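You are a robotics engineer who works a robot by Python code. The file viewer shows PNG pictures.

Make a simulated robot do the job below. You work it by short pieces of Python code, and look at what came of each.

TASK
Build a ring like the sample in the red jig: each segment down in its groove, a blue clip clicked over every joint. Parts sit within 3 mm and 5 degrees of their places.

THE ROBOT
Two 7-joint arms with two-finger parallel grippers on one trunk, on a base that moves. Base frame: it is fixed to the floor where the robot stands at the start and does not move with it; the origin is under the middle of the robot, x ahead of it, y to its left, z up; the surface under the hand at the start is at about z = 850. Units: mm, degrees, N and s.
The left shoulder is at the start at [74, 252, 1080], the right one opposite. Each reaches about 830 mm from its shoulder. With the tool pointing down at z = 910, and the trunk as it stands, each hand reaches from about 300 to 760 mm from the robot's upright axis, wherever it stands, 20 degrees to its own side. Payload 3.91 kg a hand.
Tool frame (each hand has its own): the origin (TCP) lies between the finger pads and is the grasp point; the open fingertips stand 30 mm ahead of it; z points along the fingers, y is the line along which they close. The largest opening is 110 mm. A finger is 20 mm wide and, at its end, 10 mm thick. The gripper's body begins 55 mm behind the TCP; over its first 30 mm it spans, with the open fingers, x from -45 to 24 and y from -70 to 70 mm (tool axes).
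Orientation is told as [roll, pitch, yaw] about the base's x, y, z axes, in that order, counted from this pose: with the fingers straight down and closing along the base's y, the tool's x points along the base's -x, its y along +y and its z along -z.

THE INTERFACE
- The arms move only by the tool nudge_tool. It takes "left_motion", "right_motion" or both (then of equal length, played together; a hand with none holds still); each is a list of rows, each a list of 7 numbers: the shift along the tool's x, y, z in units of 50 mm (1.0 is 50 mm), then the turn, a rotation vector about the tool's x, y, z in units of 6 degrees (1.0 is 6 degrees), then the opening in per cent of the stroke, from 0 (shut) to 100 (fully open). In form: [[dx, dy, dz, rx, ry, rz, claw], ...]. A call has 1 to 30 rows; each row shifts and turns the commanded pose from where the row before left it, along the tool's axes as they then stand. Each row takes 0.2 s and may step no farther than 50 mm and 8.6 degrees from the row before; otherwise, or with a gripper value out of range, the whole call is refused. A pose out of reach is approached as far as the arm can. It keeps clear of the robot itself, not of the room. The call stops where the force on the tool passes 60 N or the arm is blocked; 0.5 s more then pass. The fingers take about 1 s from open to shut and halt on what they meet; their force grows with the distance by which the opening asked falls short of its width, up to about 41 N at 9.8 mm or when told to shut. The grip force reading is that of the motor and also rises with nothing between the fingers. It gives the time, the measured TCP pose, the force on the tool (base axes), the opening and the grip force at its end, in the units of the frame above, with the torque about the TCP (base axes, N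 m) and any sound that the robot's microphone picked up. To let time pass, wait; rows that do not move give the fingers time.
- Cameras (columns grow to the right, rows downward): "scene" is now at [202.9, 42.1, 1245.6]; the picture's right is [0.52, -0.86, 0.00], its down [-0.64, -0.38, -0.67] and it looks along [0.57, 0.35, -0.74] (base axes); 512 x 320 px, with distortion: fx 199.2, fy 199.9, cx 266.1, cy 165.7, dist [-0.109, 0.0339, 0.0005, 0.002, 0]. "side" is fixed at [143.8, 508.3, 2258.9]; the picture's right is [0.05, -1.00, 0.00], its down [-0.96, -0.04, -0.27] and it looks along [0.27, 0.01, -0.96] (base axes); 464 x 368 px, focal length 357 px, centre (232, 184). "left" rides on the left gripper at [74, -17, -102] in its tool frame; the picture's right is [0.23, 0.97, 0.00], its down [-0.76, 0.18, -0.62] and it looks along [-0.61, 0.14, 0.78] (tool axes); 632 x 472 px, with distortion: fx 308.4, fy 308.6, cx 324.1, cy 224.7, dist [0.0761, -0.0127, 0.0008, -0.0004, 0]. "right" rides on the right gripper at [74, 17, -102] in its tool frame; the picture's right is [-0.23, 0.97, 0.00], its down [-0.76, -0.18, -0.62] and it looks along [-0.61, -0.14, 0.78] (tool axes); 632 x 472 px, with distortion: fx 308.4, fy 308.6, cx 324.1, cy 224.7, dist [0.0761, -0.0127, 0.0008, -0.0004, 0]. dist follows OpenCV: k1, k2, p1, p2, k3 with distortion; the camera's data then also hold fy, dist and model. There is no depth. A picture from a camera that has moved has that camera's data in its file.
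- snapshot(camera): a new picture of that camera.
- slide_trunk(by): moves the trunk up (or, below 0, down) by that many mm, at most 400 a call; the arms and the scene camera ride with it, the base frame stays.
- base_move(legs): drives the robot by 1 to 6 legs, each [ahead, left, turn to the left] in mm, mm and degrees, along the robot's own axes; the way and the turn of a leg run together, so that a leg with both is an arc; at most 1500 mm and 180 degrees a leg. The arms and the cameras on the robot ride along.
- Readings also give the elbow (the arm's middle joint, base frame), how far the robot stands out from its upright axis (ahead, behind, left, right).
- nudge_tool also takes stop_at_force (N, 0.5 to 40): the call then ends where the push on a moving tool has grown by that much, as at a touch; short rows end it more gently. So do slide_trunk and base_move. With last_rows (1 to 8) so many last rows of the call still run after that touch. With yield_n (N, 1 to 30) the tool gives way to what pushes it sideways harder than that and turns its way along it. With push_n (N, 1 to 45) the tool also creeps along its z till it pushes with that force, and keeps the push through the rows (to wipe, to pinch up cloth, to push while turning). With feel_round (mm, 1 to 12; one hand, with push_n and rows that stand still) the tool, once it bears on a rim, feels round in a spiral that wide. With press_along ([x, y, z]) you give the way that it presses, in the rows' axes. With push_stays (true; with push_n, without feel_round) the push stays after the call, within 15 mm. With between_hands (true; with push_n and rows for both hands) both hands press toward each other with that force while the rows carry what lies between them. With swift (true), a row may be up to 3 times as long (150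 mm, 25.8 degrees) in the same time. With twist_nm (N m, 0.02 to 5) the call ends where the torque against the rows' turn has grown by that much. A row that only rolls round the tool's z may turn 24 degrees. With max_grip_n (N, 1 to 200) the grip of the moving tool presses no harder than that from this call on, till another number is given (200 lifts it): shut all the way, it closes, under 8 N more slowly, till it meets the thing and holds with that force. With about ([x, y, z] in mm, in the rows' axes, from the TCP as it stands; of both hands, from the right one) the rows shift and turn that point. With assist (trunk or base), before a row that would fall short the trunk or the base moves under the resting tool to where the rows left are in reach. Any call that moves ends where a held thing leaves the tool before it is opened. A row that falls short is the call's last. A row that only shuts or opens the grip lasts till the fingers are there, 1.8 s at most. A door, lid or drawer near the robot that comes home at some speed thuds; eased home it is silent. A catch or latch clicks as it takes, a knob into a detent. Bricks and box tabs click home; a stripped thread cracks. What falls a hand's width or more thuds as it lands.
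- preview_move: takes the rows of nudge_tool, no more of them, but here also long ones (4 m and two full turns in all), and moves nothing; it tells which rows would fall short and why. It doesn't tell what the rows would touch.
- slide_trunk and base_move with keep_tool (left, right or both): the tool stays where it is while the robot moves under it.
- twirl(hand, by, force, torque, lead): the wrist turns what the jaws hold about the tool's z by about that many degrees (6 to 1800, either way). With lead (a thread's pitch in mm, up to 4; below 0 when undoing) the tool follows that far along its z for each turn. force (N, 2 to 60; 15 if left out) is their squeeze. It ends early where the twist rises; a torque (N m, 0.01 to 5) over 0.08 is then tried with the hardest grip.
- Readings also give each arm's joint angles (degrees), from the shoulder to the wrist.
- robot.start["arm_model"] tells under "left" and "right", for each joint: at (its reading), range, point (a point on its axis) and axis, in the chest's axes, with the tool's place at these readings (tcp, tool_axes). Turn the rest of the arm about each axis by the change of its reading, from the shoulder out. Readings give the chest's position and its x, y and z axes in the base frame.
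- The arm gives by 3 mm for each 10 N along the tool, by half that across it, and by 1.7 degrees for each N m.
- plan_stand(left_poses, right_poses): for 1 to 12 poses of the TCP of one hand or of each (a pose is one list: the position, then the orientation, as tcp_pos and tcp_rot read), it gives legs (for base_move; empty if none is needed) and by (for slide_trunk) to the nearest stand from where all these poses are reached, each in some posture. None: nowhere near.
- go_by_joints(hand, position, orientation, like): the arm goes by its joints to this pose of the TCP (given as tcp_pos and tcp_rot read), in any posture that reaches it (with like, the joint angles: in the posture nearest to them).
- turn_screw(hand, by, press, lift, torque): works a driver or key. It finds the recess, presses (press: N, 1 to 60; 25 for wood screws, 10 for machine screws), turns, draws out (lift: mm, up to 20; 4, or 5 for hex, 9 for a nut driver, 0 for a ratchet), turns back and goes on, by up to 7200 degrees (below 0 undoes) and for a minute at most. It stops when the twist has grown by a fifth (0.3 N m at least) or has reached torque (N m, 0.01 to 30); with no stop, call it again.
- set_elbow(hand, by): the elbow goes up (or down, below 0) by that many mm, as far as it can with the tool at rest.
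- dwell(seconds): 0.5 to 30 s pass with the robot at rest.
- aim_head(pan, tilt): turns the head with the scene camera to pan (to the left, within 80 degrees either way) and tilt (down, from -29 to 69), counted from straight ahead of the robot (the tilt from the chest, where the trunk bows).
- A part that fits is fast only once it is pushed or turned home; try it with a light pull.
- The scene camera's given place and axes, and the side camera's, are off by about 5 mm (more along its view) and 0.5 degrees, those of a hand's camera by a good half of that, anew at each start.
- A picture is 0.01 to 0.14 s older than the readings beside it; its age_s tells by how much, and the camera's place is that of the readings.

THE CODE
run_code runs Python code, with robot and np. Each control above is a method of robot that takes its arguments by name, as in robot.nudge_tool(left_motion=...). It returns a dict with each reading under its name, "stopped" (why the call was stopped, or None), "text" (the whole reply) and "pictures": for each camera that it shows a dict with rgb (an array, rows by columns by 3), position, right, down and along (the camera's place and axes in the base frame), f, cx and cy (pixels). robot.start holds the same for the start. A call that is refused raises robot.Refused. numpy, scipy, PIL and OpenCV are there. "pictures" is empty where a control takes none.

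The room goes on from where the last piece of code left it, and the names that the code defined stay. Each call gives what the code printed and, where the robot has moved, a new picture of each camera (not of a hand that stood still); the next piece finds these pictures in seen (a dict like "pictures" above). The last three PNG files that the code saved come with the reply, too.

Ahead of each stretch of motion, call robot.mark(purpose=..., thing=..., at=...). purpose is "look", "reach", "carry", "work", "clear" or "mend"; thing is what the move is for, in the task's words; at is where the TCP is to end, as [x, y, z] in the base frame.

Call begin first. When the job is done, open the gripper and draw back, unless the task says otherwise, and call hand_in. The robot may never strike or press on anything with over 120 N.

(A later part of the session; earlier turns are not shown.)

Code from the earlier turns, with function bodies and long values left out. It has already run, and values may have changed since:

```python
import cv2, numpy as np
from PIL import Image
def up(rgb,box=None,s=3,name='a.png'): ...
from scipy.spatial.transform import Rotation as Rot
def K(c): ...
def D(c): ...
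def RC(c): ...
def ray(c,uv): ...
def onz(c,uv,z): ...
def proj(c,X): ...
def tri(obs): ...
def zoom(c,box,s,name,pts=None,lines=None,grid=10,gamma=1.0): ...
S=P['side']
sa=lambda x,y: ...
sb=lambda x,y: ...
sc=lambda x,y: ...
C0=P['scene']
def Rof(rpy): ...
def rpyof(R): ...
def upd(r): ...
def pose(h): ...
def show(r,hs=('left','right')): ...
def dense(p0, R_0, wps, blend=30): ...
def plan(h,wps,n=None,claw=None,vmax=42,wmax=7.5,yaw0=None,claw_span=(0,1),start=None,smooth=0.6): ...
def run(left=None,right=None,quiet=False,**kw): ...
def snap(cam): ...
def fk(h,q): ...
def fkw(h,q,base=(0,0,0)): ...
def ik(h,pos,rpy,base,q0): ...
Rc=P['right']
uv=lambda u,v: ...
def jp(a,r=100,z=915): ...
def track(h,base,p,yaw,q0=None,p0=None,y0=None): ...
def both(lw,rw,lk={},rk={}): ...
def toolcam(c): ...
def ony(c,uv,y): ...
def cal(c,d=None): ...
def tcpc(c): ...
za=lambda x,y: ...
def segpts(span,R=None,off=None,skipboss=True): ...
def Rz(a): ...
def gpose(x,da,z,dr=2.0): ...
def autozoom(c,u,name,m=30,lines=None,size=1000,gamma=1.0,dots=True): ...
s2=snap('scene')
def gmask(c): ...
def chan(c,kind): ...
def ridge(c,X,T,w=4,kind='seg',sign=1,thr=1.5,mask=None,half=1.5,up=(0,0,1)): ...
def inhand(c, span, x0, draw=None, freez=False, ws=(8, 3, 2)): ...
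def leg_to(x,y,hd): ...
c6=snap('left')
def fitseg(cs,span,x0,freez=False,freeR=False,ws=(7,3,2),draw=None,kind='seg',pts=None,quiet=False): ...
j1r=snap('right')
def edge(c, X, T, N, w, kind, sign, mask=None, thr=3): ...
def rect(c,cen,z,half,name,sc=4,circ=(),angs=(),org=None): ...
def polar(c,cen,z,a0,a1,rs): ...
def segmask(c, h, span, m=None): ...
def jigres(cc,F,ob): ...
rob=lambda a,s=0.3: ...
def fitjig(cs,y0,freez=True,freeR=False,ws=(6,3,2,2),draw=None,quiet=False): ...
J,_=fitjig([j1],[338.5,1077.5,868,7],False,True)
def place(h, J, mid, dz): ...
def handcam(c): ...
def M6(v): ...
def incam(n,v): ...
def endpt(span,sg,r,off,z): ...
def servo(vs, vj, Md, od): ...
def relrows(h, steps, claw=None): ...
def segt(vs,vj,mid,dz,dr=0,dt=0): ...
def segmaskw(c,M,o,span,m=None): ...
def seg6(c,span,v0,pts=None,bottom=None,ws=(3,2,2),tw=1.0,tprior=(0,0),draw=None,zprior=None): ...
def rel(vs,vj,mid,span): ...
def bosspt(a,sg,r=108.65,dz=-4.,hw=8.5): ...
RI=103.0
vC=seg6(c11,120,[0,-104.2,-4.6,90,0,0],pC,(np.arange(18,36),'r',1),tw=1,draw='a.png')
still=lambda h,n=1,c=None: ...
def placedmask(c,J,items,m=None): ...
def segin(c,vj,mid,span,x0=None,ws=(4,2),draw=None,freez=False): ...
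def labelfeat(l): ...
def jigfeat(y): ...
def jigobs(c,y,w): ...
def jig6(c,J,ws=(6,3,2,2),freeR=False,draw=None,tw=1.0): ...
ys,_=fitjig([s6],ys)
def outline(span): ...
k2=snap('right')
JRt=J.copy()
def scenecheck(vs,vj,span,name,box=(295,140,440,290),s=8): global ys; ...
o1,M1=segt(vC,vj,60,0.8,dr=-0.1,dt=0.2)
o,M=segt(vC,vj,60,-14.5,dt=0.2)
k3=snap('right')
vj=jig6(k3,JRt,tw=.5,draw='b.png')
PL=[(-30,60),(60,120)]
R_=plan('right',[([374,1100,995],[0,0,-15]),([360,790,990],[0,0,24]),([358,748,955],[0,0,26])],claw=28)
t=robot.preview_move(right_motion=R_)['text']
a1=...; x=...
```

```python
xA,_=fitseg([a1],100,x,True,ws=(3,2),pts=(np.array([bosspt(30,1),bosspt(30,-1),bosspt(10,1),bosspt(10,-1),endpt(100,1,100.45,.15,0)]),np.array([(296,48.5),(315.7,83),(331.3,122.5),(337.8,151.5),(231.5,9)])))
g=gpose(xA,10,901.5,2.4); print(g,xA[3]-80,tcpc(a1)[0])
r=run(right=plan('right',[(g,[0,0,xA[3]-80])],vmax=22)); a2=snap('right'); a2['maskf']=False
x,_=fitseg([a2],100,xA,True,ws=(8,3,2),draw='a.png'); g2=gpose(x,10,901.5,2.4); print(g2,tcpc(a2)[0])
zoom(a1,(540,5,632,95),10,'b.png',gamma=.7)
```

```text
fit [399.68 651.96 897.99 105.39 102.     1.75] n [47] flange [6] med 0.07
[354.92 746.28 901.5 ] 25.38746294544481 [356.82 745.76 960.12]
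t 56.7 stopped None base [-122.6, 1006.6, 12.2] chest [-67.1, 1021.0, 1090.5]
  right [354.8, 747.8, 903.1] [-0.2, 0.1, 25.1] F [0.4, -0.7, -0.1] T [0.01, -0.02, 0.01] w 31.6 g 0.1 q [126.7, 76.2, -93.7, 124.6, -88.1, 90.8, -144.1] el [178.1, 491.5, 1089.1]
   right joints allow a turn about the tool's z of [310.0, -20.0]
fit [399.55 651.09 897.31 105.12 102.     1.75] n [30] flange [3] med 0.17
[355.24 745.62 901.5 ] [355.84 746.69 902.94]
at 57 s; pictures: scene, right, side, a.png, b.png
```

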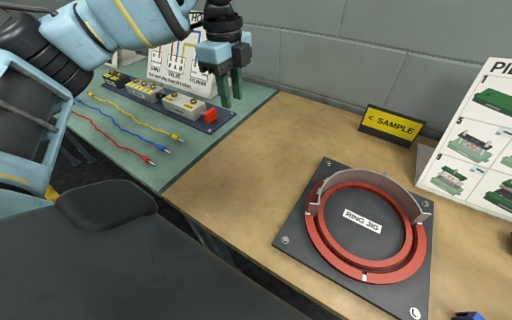

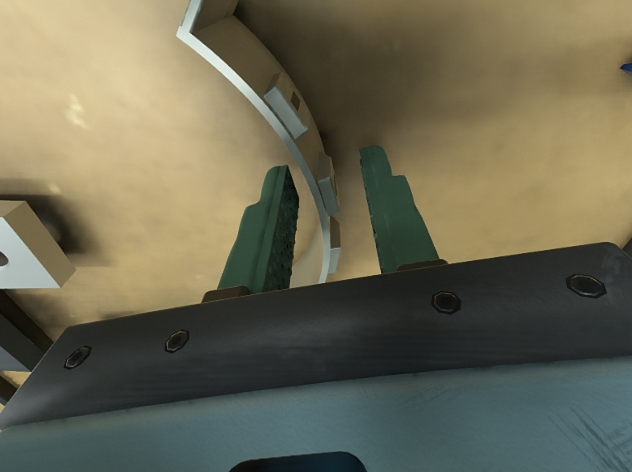

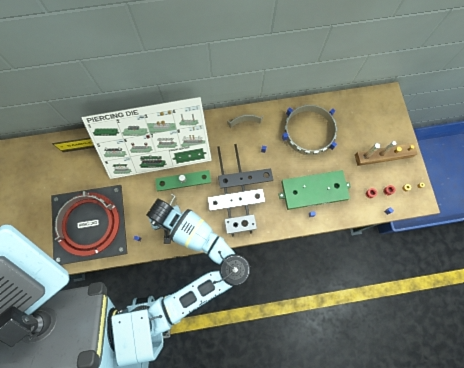

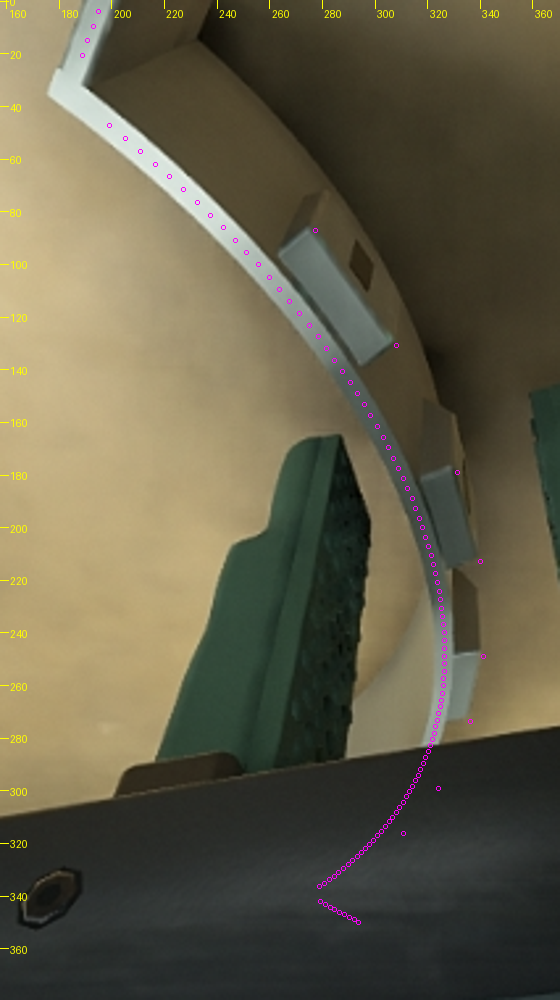

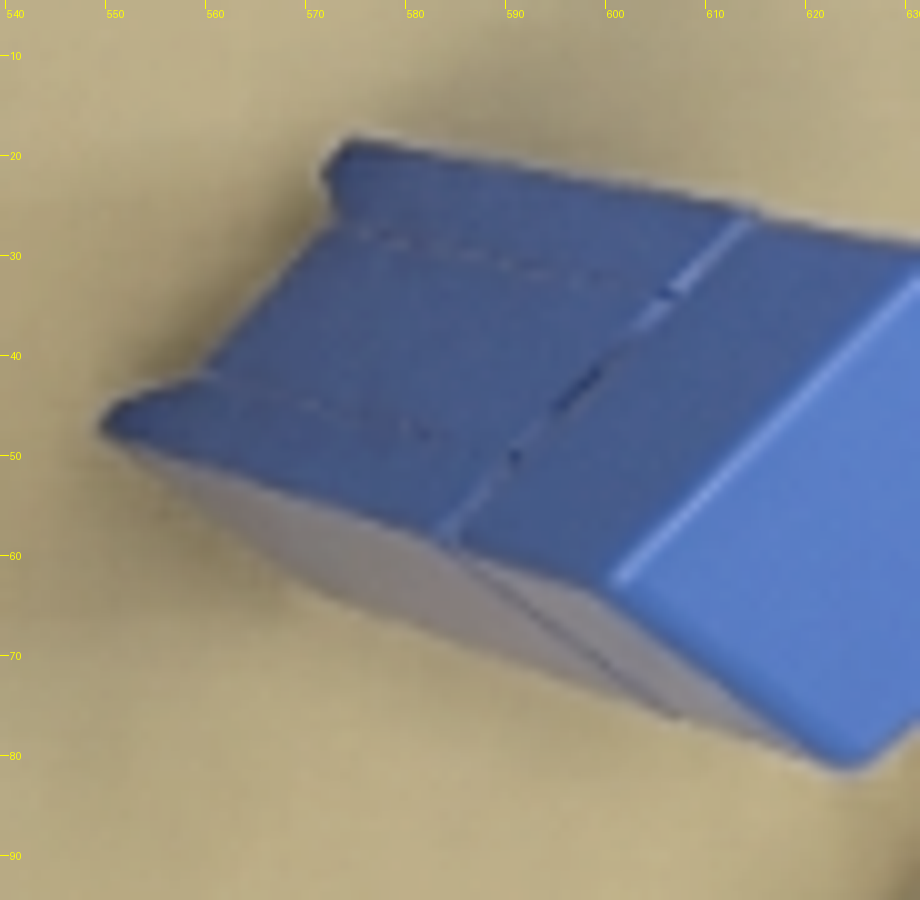

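```python
r=run(right=[[0,0,0,0,0,0,0]]); a3=snap('right'); a3['maskf']=False
hA=inhand(a3,100,[0,-104.3,-5,80],freez=True)
p,yaw=place(hA,JRt,250,50); yaw=yaw-360 if yaw>0 else yaw; p[:2]+=3*np.array([np.cos(np.radians(216.5)),np.sin(np.radians(216.5))]); print(p,yaw)
robot.mark(purpose='carry',thing='100 degree segment',at=list(p-[0,0,62]))
p0,_=pose('right')
R_=plan('right',[([p0[0],p0[1]+2,985],[0,0,24]),([335,860,1005],[0,0,-80]),(p+[0,0,12],[0,0,yaw+3]),(p,[0,0,yaw])],wmax=8.4,vmax=48)
print(len(R_))
if 3<r['right_width']<12:
    if len(R_)>29:
        print(robot.preview_move(right_motion=R_[:30])['text'])
```

```text
t 57.5 stopped None base [-122.6, 1006.6, 12.2] chest [-67.2, 1021.0, 1090.5]
  right [354.8, 747.7, 903.2] [-0.2, 0.1, 25.0] F [-0.6, -0.5, -0.6] T [0.03, 0.01, -0.03] w 8.4 g 41.0 q [126.7, 76.2, -93.7, 124.6, -88.1, 90.8, -144.1] el [178.1, 491.5, 1089.1]
   left_mean force [0.03, 0.0, 0.22]
   right_mean force [0.09, 0.13, 0.1]
   right joints allow a turn about the tool's z of [310.0, -20.0]
fit [  -0.17 -104.25   -5.29   80.37  102.      1.75] n [30] flange [3] med 0.06
[328.87 966.71 976.59] -183.8728897211945
28
at 58 s; pictures: scene, right, side
```

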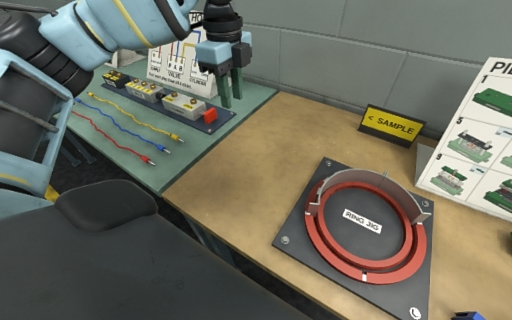

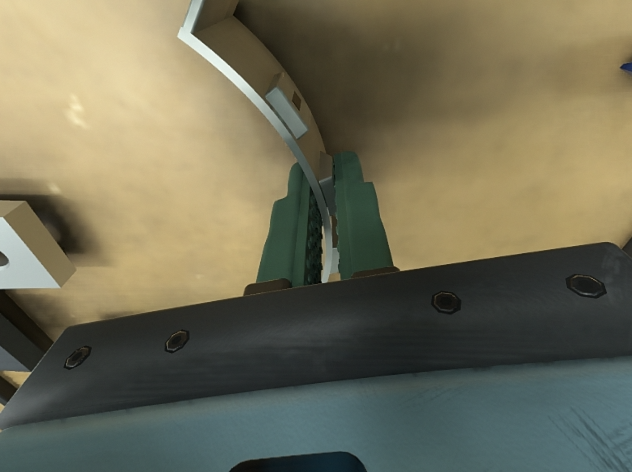

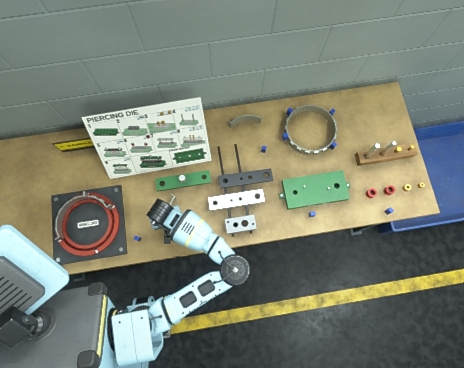

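```python
t=robot.preview_move(right_motion=R_)['text']; print(t)
if 'every row' in t:
    r=run(right=R_+still('right')); a4=snap('right'); a4['maskf']=False
    hA=inhand(a4,100,hA,freez=True,ws=(4,2)); a4['maskf']=True
    a4['mask']=placedmask(a4,JRt,PL,segmask(a4,hA,100)); a4['maskf']=False
    vj=jig6(a4,JRt,ws=(14,8,3,2,2),tw=.5); rel(np.r_[hA[:4],0,0],vj,250,100)
    zoom(a4,(160,0,330,150),7,'a.png')
```

```text
every row is in reach
t 63.5 stopped None base [-122.6, 1006.6, 12.2] chest [-67.8, 1020.6, 1090.1]
  right [327.1, 966.1, 976.5] [-0.1, -0.2, 176.7] F [0.6, 0.4, -2.5] T [-0.04, -0.07, -0.07] w 8.4 g 41.0 q [146.3, 37.3, -103.6, 117.6, -71.1, 82.9, 92.6] el [294.2, 660.0, 1193.4]
   right joints allow a turn about the tool's z of [90.0, -270.0]
fit [  -0.15 -104.22   -5.13   80.47  102.      1.75] n [30] flange [3] med 0.07
jig6 [  -2.19 -108.89 -106.42 -170.14    0.17    0.02] {'in': 66, 'out': 45, 'mark': 3, 'label': 48} med 0.1 tilt prior [0.09 0.07] world [ 337.21 1074.47  870.17] 6.57
  at -50.0 radial,tangential,z [ 4.15  4.25 51.16]
  at 0 radial,tangential,z [ 5.09 -0.07 50.99]
  at 50.0 radial,tangential,z [ 2.4  -3.57 51.03]
at 64 s; pictures: scene, right, side, a.png
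```

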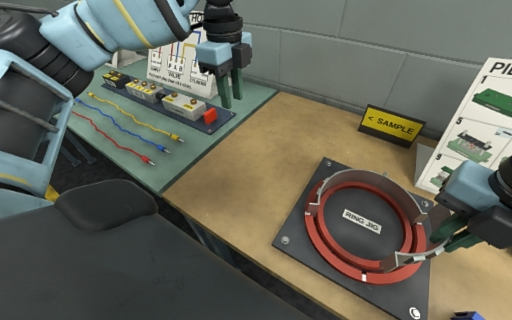

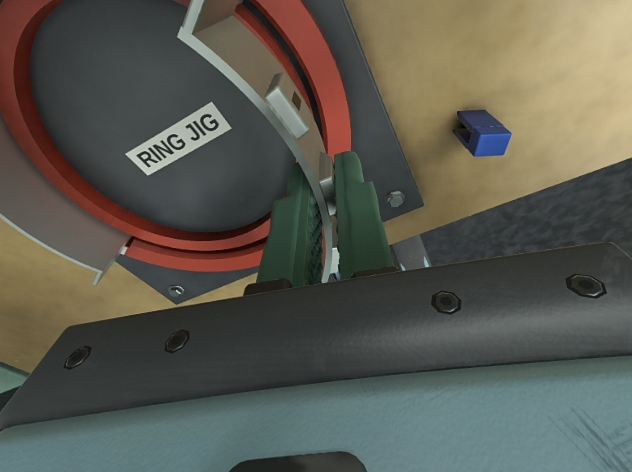

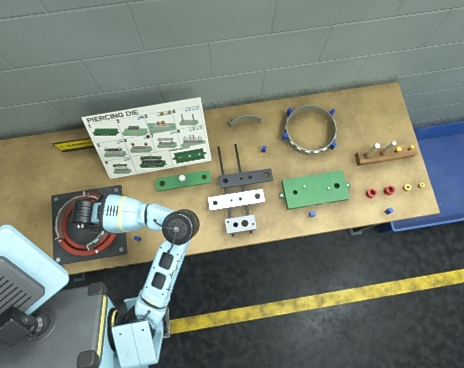

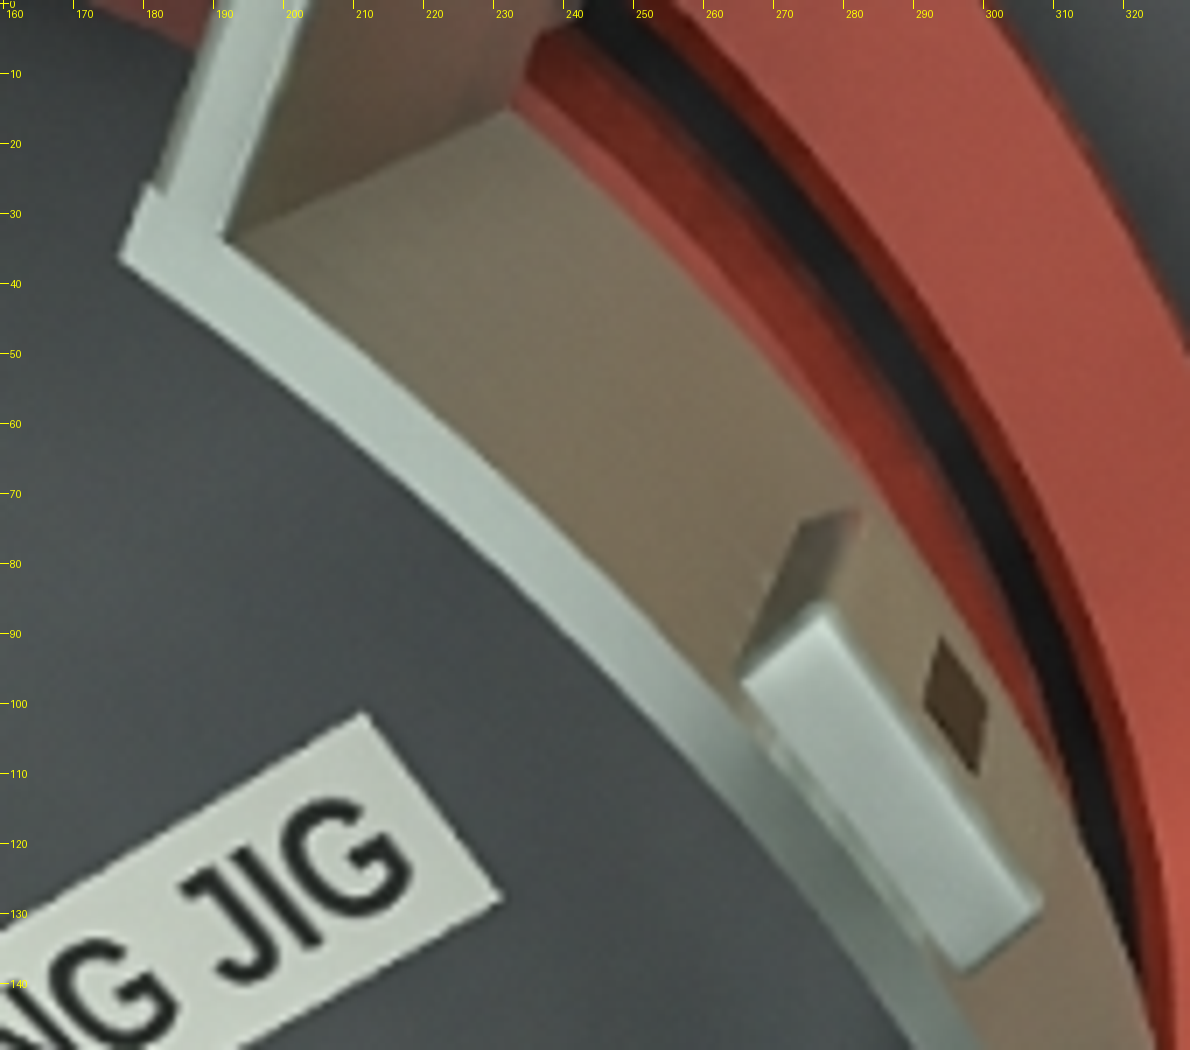

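```python
def bosspt(a,sg,r=108.3,dz=-4.,hw=8.5):
    t=np.radians(a); return np.array([r*np.cos(t)-sg*hw*np.sin(t),r*np.sin(t)+sg*hw*np.cos(t),dz])
pA=[(endpt(100,1,100.45,.1,0),(176.2,36.3)),(endpt(100,1,103.5,3.05,0),(191.2,33.4)),(endpt(100,1,103.5,3.05,-50),(232,14.8)),(bosspt(30,1,RI),(265.2,96.8)),(bosspt(30,1),(277.3,85.7)),(bosspt(30,-1),(308.8,129)),(bosspt(30,-1,RI),(297,139))]
vA=seg6(a4,100,np.r_[hA[:4],0,0],pA,(np.r_[np.arange(36,47),np.arange(18,25)],'red',1),tw=1)
rel(vA,vj,250,100)
o,M=segt(vA,vj,250,2.5,dr=3.0,dt=-0.5); print(o,Rot.from_matrix(M).as_rotvec(degrees=True))
r=run(right=relrows('right',[(o,M,4),(o,M,1)]))
def look(h,vs,mid,span,Jg,**k):
    c=snap(h); c['mask']=placedmask(c,Jg,PL,segmask(c,vs,span)); vj=jig6(c,Jg,tw=.5,**k); rel(vs,vj,mid,span); return c,vj
JRt[:4]=[337.2,1074.5,870.2,6.57]
a5,vj=look('right',vA,250,100,JRt)
scenecheck(vA,vj,100,'a.png',(340,180,470,300),9)
zoom(a4,(440,98,525,168),12,'b.png',gamma=.6)
```

```text
seg6 [   0.18 -104.33   -5.54   80.68   -0.06   -0.34] [29, 15] med 0.09 cost 1.73 [ 0.17  0.02 -0.14  0.18 -0.36 -0.32 -0.38  0.14  0.13  1.51 -0.14  1.76 -0.38 -0.1 ]
  at -50.0 radial,tangential,z [ 4.61  4.17 51.23]
  at 0 radial,tangential,z [ 5.05 -0.35 50.58]
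  at 50.0 radial,tangential,z [ 1.87 -3.58 50.14]
[  0.21  -1.81 -47.97] [ 0.23  0.37 -1.1 ]
t 64.8 stopped None base [-122.6, 1006.6, 12.2] chest [-67.9, 1020.6, 1090.1]
  right [329.4, 968.3, 926.3] [0.1, 0.0, 175.7] F [-0.1, 0.4, -3.6] T [-0.02, -0.03, 0.04] w 8.4 g 40.4 q [141.3, 36.6, -106.6, 118.8, -77.7, 78.8, 95.5] el [305.7, 667.1, 1172.8]
   right joints allow a turn about the tool's z of [90.0, -270.0]
jig6 [   0.94 -106.22  -56.07 -169.26   -0.06   -0.4 ] {'in': 46, 'out': 18, 'mark': 6, 'label': 48} med 0.19 tilt prior [-0.13 -0.05] world [ 336.08 1073.77  872.19] 6.43
  at -50.0 radial,tangential,z [0.56 1.7  0.44]
  at 0 radial,tangential,z [1.75 0.63 0.52]
  at 50.0 radial,tangential,z [ 1.69 -0.98  0.61]
at 65 s; pictures: scene, right, side, a.png, b.png
```

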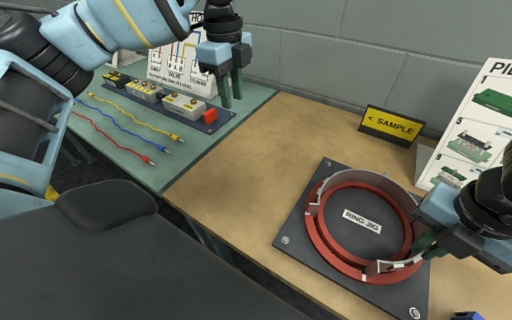

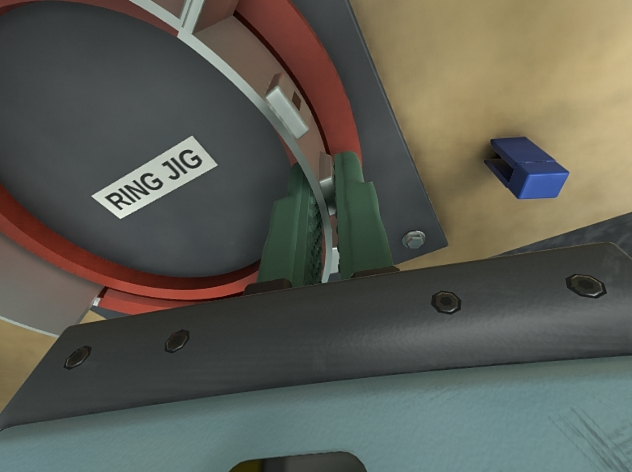

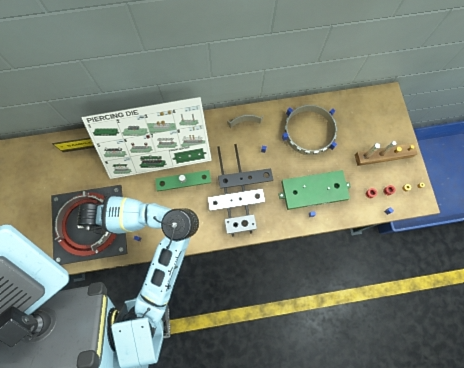

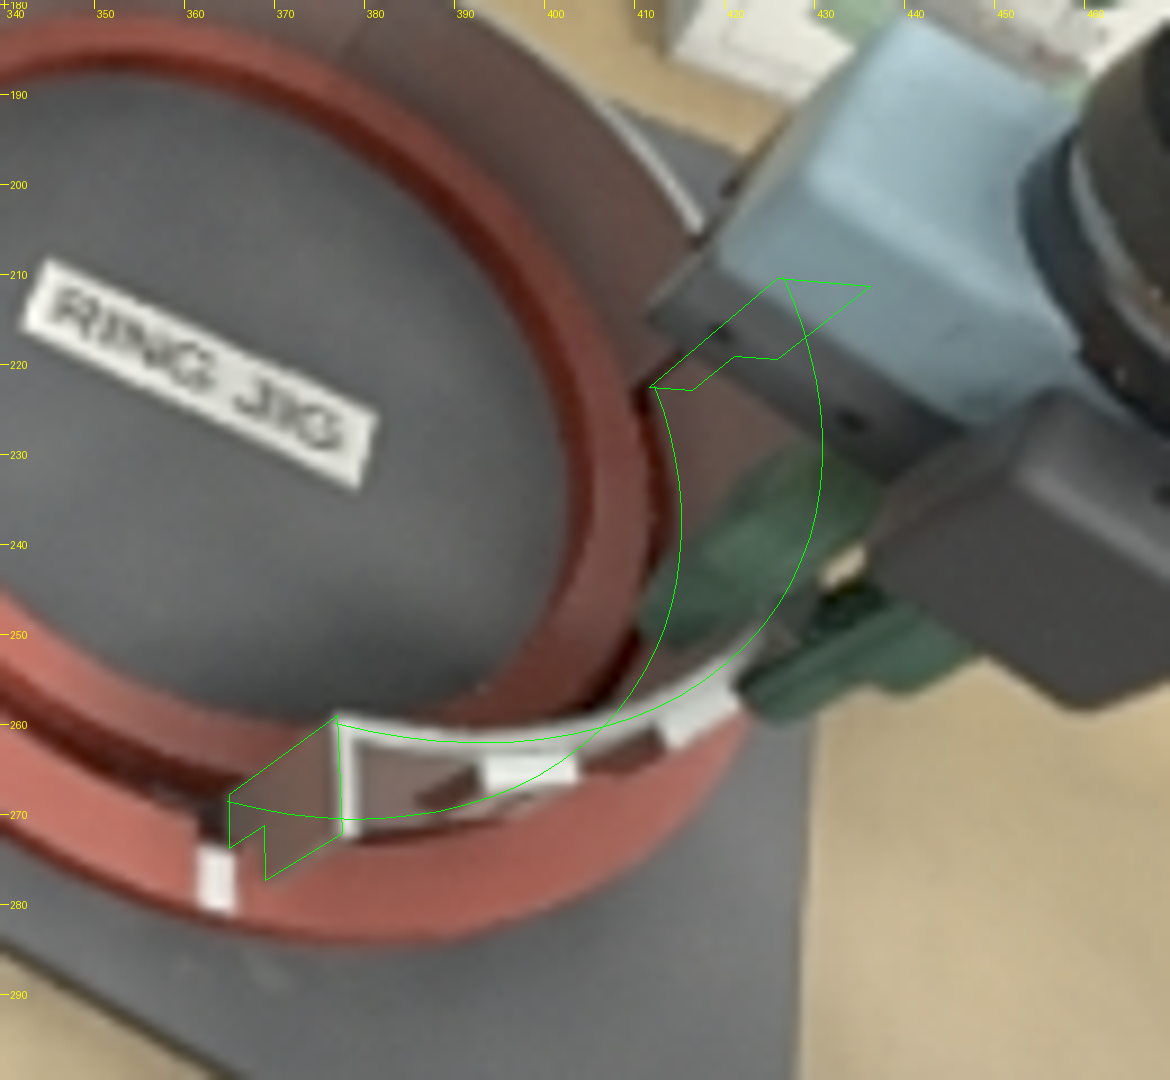

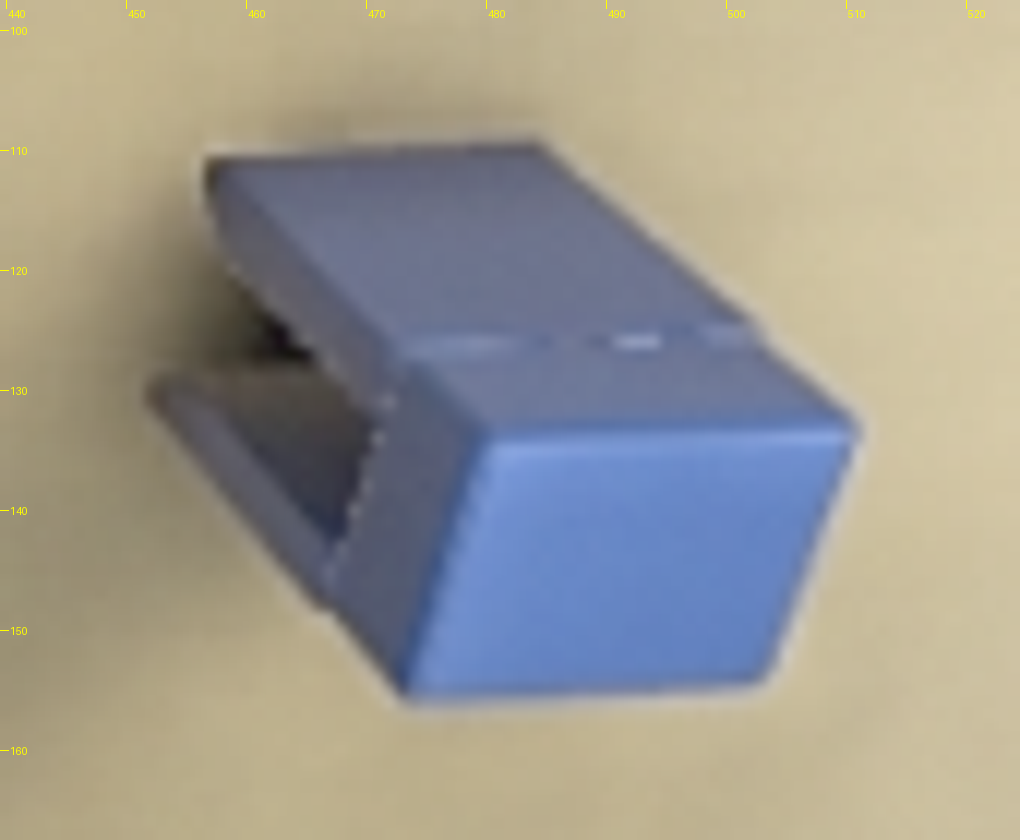

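```python
o1,M1=segt(vA,vj,250,0.8,dr=-0.1,dt=0.0); o,M=segt(vA,vj,250,-14.8,dt=0.0)
r=run(right=relrows('right',[(o1,M1,1),(o1,M1,1),(o,M,5)]),stop_at_force=9)
a6,vj=look('right',vA,250,100,JRt)
scenecheck(vA,vj,100,'a.png',(340,180,470,300),9)
zoom(a6,(110,0,270,90),8,'b.png',gamma=.8)
```

```text
t 66.5 stopped None base [-122.5, 1006.6, 12.2] chest [-68.0, 1020.5, 1090.2]
  right [328.6, 968.8, 915.4] [-0.2, -0.7, 175.5] F [2.2, -1.5, 4.2] T [0.25, 0.44, 0.19] w 8.4 g 41.1 q [139.8, 36.5, -107.0, 118.7, -78.7, 77.8, 95.7] el [306.7, 667.8, 1164.0]
   right joints allow a turn about the tool's z of [90.0, -270.0]
jig6 [  -0.11 -105.15  -45.43 -169.13    0.11    0.04] {'in': 45, 'out': 18, 'mark': 6, 'label': 48} med 0.2 tilt prior [0.15 0.55] world [ 335.8  1074.3   871.22] 6.45
  at -50.0 radial,tangential,z [ 0.9  -0.01 -9.68]
  at 0 radial,tangential,z [  0.84  -0.83 -10.3 ]
  at 50.0 radial,tangential,z [  0.17  -1.3  -10.79]
at 67 s; pictures: scene, right, side, a.png, b.png
```

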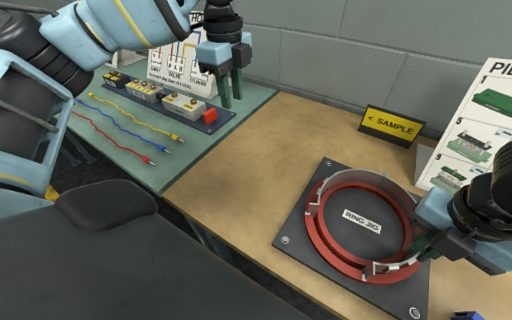

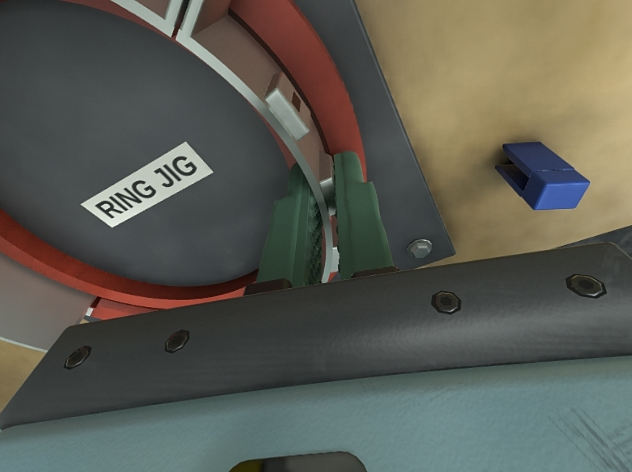

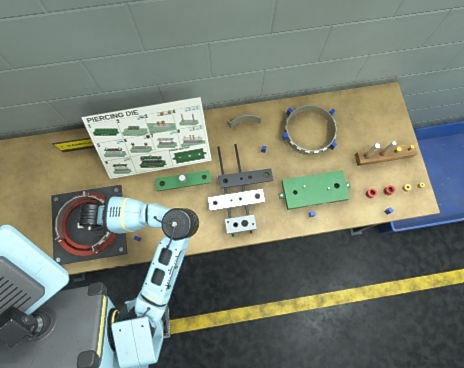

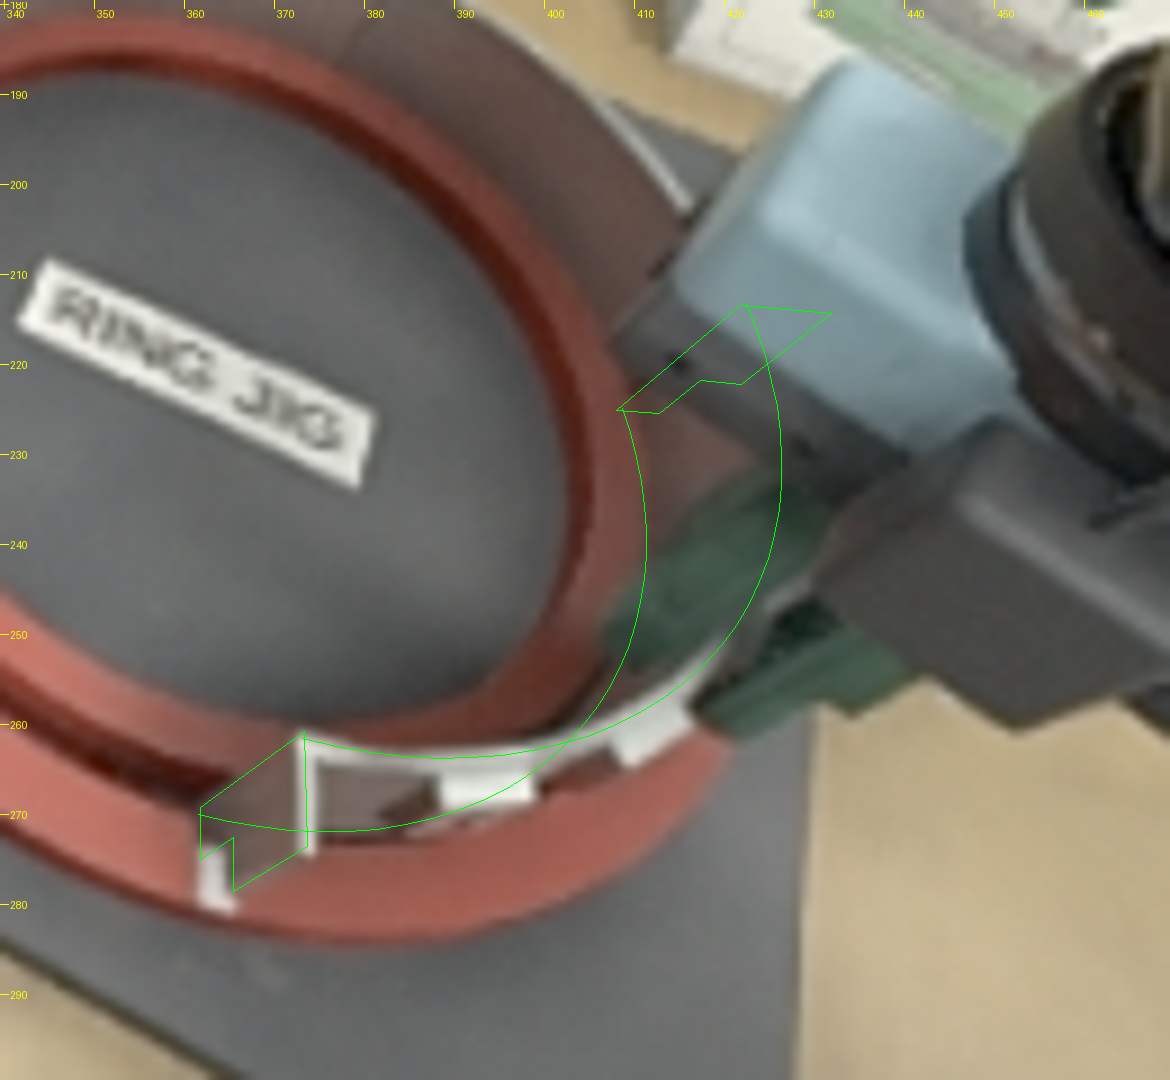

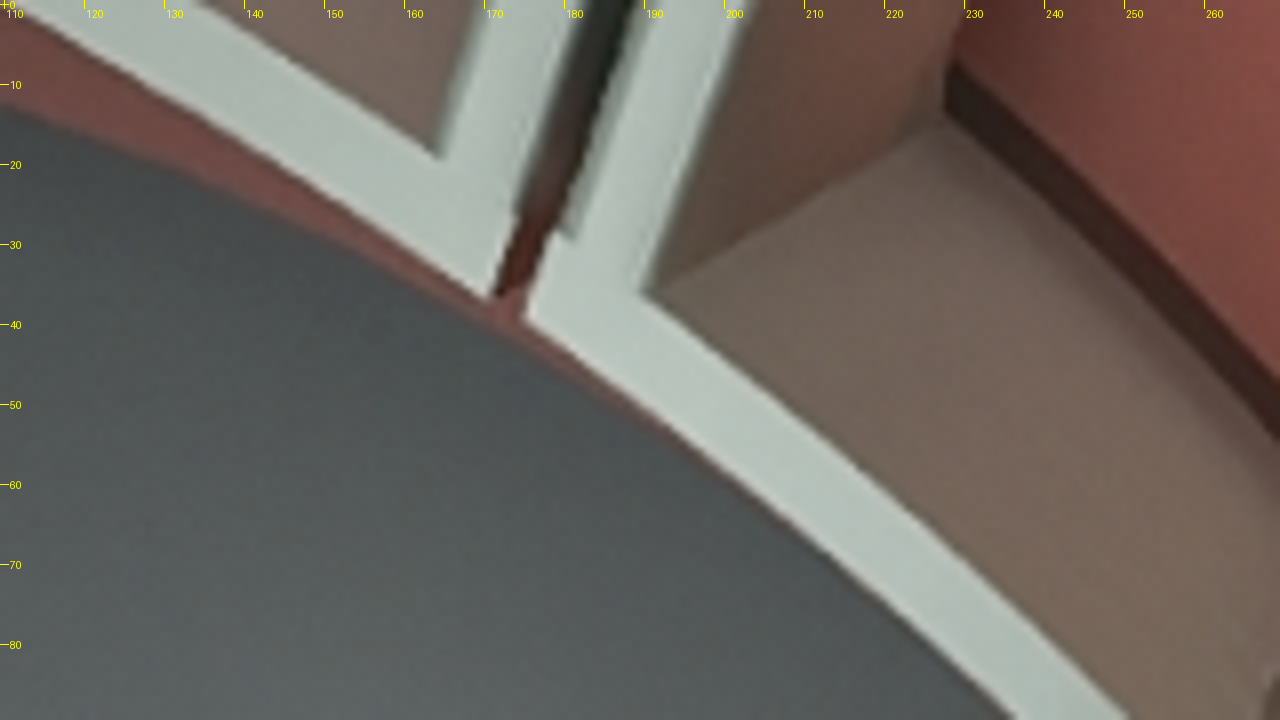

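```python
def track_pts(c0,c1,pts,hw=7):
    out=[]
    for X,u in pts:
        t=cv2.getRectSubPix(chan(c0,'g').astype(np.float32),(2*hw+1,2*hw+1),tuple(map(float,u))); s_=cv2.getRectSubPix(chan(c1,'g').astype(np.float32),(2*hw+21,2*hw+21),tuple(map(float,u)))
        m=cv2.matchTemplate(cv2.resize(s_,None,fx=4,fy=4,interpolation=cv2.INTER_CUBIC),cv2.resize(t,None,fx=4,fy=4,interpolation=cv2.INTER_CUBIC),cv2.TM_CCOEFF_NORMED); _,mx,_,l=cv2.minMaxLoc(m)
        d=np.array(l)/4-10
        if mx>.85: out.append((X,tuple(np.array(u)+d)))
        print(d,round(mx,2),end='; ')
    print(); return out
pA2=track_pts(a4,a6,pA); a6['maskf']=False
vA2=seg6(a6,100,vA,pA2,None,tw=.3,tprior=vA[4:6]); rel(vA2,vj,250,100)
x=segin(a6,vj,-30,60,freez=False); rel(np.r_[x[:4],0,0],np.zeros(6),-30,60)
```

```text
[-1.25  3.25] 0.83; [-1.5  2.5] 1.0; [-7.5   2.75] 0.92; [-0.75  2.  ] 0.99; [-0.5  1.5] 0.99; [0. 2.] 0.91; [0.   1.75] 0.97; 
seg6 [   0.7  -104.09    0.27   80.83   -2.95   -0.23] [30] med 0.1 cost 1.75 [-0.45  0.16  0.18 -0.11 -0.47  0.3  -0.1   1.89 -0.54  1.23 -0.8  -0.07]
  at -50.0 radial,tangential,z [ 0.07 -1.96 -6.6 ]
  at 0 radial,tangential,z [-1.48 -1.36 -9.54]
  at 50.0 radial,tangential,z [-1.92  0.21 -8.68]
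fit [ -0.63   0.91  38.   -29.99 102.     1.75] n [4] flange [2] med 0.0
  at -30.0 radial,tangential,z [ -1.1   -0.07 -12.  ]
  at 0 radial,tangential,z [ -1.     0.49 -12.  ]
  at 30.0 radial,tangential,z [ -0.63   0.92 -12.  ]
at 67 s; pictures: none, as the robot has not moved
```

```python
robot.mark(purpose='clear',thing='100 degree segment',at=[329,969,960])
r=run(right=[[0,0,-1.0/50,0,0,0,22],[0,0,0,0,0,0,26],[0,0,-.3,0,0,0,26],[0,0,-.55,0,0,0,26]]); a7=snap('right')
PL=[(-30,60),(60,120),(250,100)]
a7['mask']=placedmask(a7,JRt,PL); vj=jig6(a7,JRt,tw=.5)
x=segin(a7,vj,250,100,freez=True,draw='b.png'); rel(np.r_[x[:4],0,0],np.zeros(6),250,100)
scenecheck(np.array([0,0,38,250,0,0]),np.zeros(6),100,'a.png',(340,180,470,300),9)
```

```text
t 67.8 stopped None base [-122.6, 1006.6, 12.2] chest [-67.9, 1020.6, 1089.6]
  right [328.5, 968.6, 956.0] [0.1, 0.4, 175.6] F [-0.5, -0.4, -0.3] T [0.0, 0.04, -0.01] w 28.6 g 0.1 q [144.9, 36.7, -105.4, 118.5, -74.0, 80.8, 94.9] el [300.7, 662.8, 1187.3]
   right joints allow a turn about the tool's z of [90.0, -270.0]
jig6 [   0.37 -107.01  -85.   -169.13   -0.2    -0.68] {'in': 73, 'out': 51, 'mark': 6, 'label': 48} med 0.13 tilt prior [-0.2  -0.48] world [ 337.33 1073.65  871.25] 6.42
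fit [ -0.01  -0.29  38.64 249.79 102.     1.75] n [38] flange [1] med 0.04
  at -50.0 radial,tangential,z [  0.11  -0.11 -11.36]
  at 0 radial,tangential,z [  0.28  -0.3  -11.36]
  at 50.0 radial,tangential,z [  0.24  -0.54 -11.36]
at 68 s; pictures: scene, right, side, b.png, a.png
```

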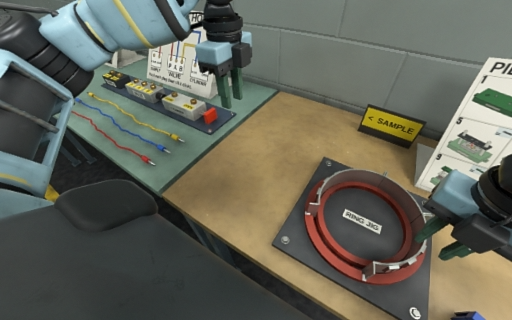

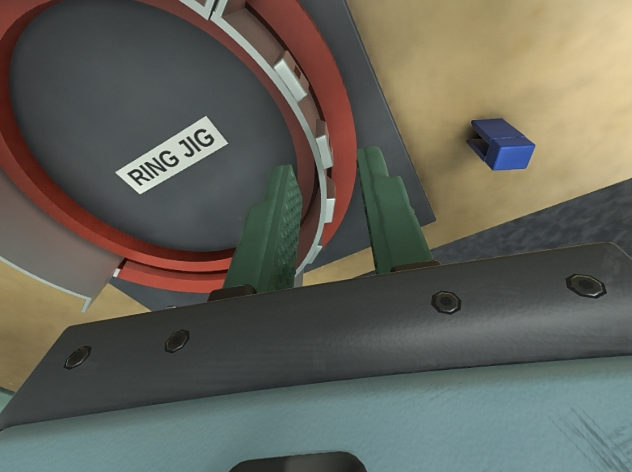

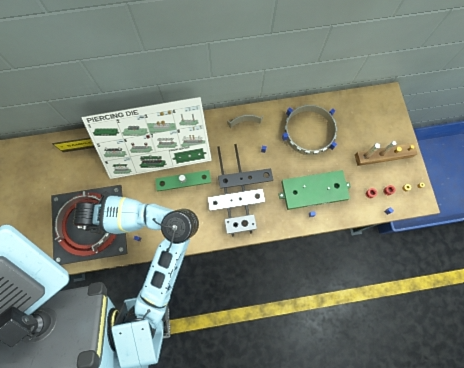

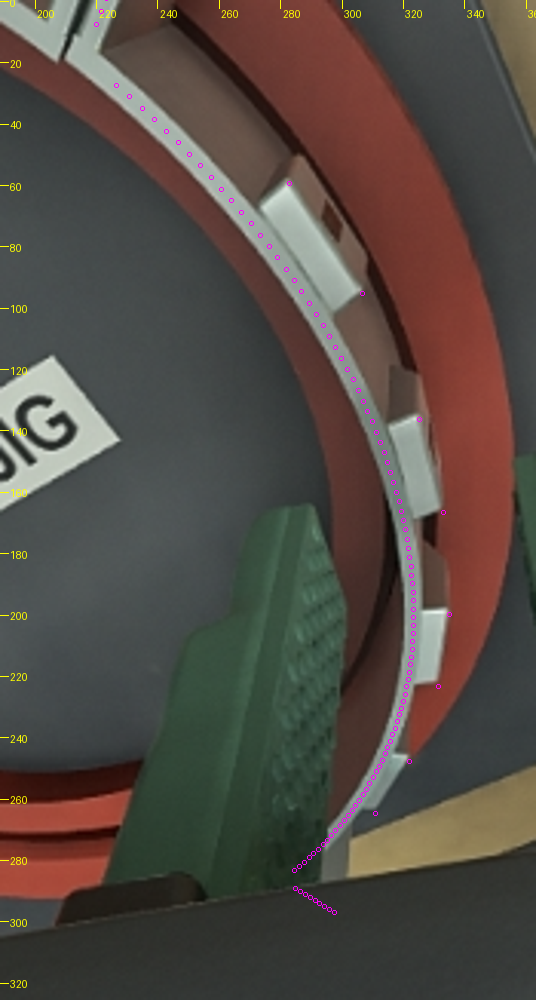

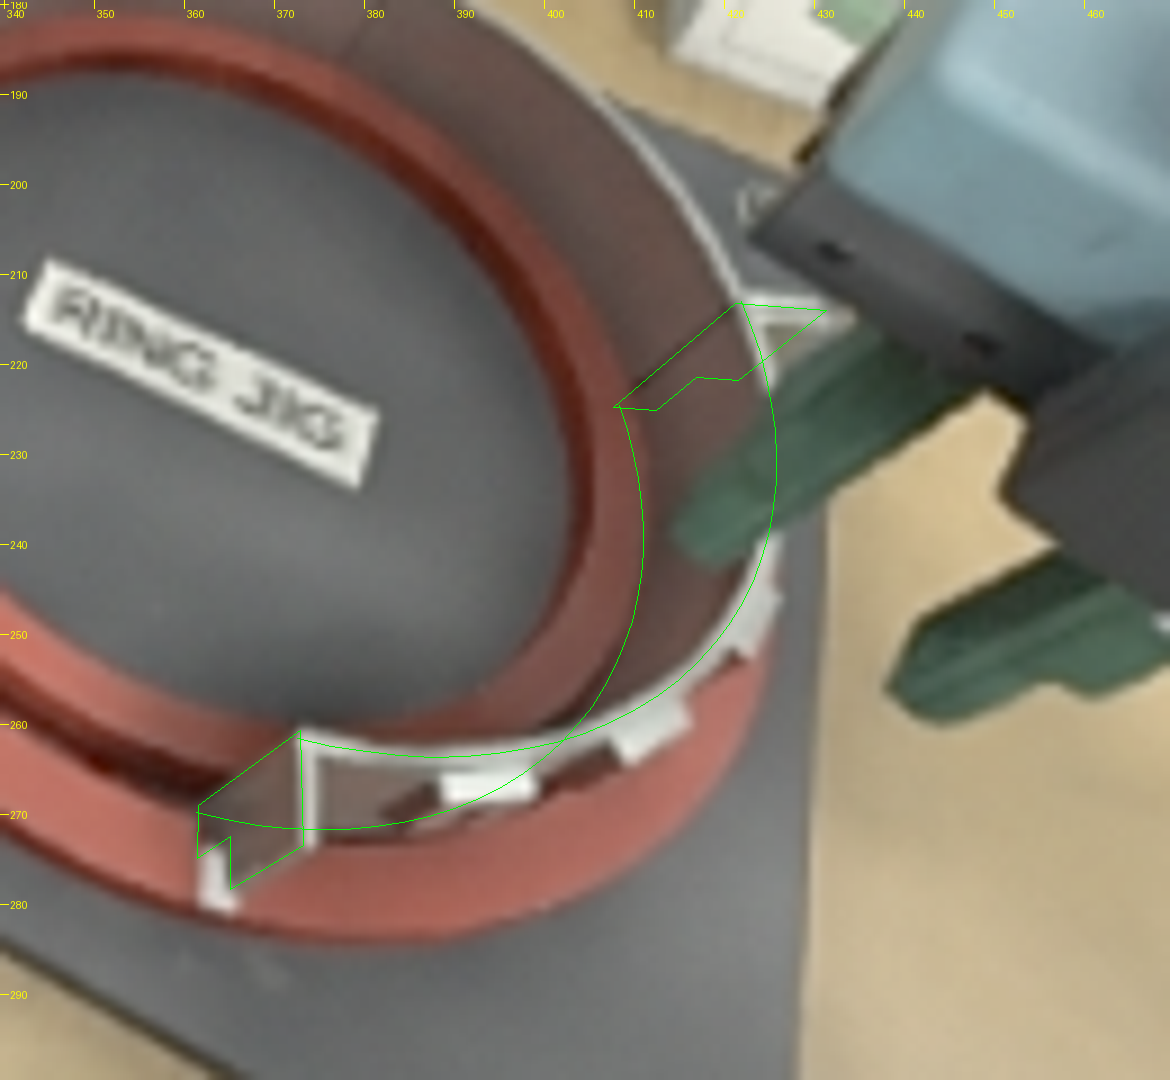

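```python
def cpts(v,d): 
    a,b,h=d; return np.array([[-a,-b,0],[a,-b,0],[a,b,0],[-a,b,0],[-a,-b,-h],[a,-b,-h],[a,b,-h],[-a,b,-h]])@Rz(v[3]).T+v[:3]
zoom(a6,(485,132,600,220),10,'a.png',gamma=.6,grid=5)
ims=[]
for c,b in((Rc,(315,68,355,113)),(C0,(378,228,418,263)),(s2,(378,228,418,263))):
    zoom(c,b,14,'t.png',gamma=.55,grid=5); ims.append(Image.open('t.png').copy())
W=Image.new('RGB',(1700,640)); [W.paste(im,(i*565,0)) for i,im in enumerate(ims)]; W.save('b.png')
import os; os.remove('t.png')
for n,c,u in(('A',a4,[(479.8,133.8),(511.2,132.7),(503.3,154.2),(473.2,155.8)]),('B',c6,[(224.7,257.3),(235.8,259.2),(233.3,269.5),(221.5,267)]),('C',c6,[(511.5,133),(528.8,133),(519.5,152.7),(503.3,153.2)]),('D',Rc,[sc(650,221),sc(610,288),sc(688,346),sc(731,277)])):
    q=onz(cal(c),u,888.5)[:,:2]; e=np.roll(q,-1,0)-q; print(n,q.mean(0),np.hypot(*e.T),np.degrees(np.arctan2(e[:,1],e[:,0])))
```

```text
A [287.8  870.78] [18.24 13.96 18.25 14.44] [-105.66  165.86   75.88  -14.22]
B [677.75 394.31] [13.21 19.21 14.51 18.36] [ 173.73   78.92  -10.27 -105.26]
C [411.26 198.97] [14.65 18.51 14.16 19.07] [-173.12   96.61    9.14  -81.88]
D [ 438.26 -107.86] [13.96 18.66 14.92 18.4 ] [ -46.01   41.33  134.9  -135.73]
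at 68 s; pictures: a.png, b.png
```

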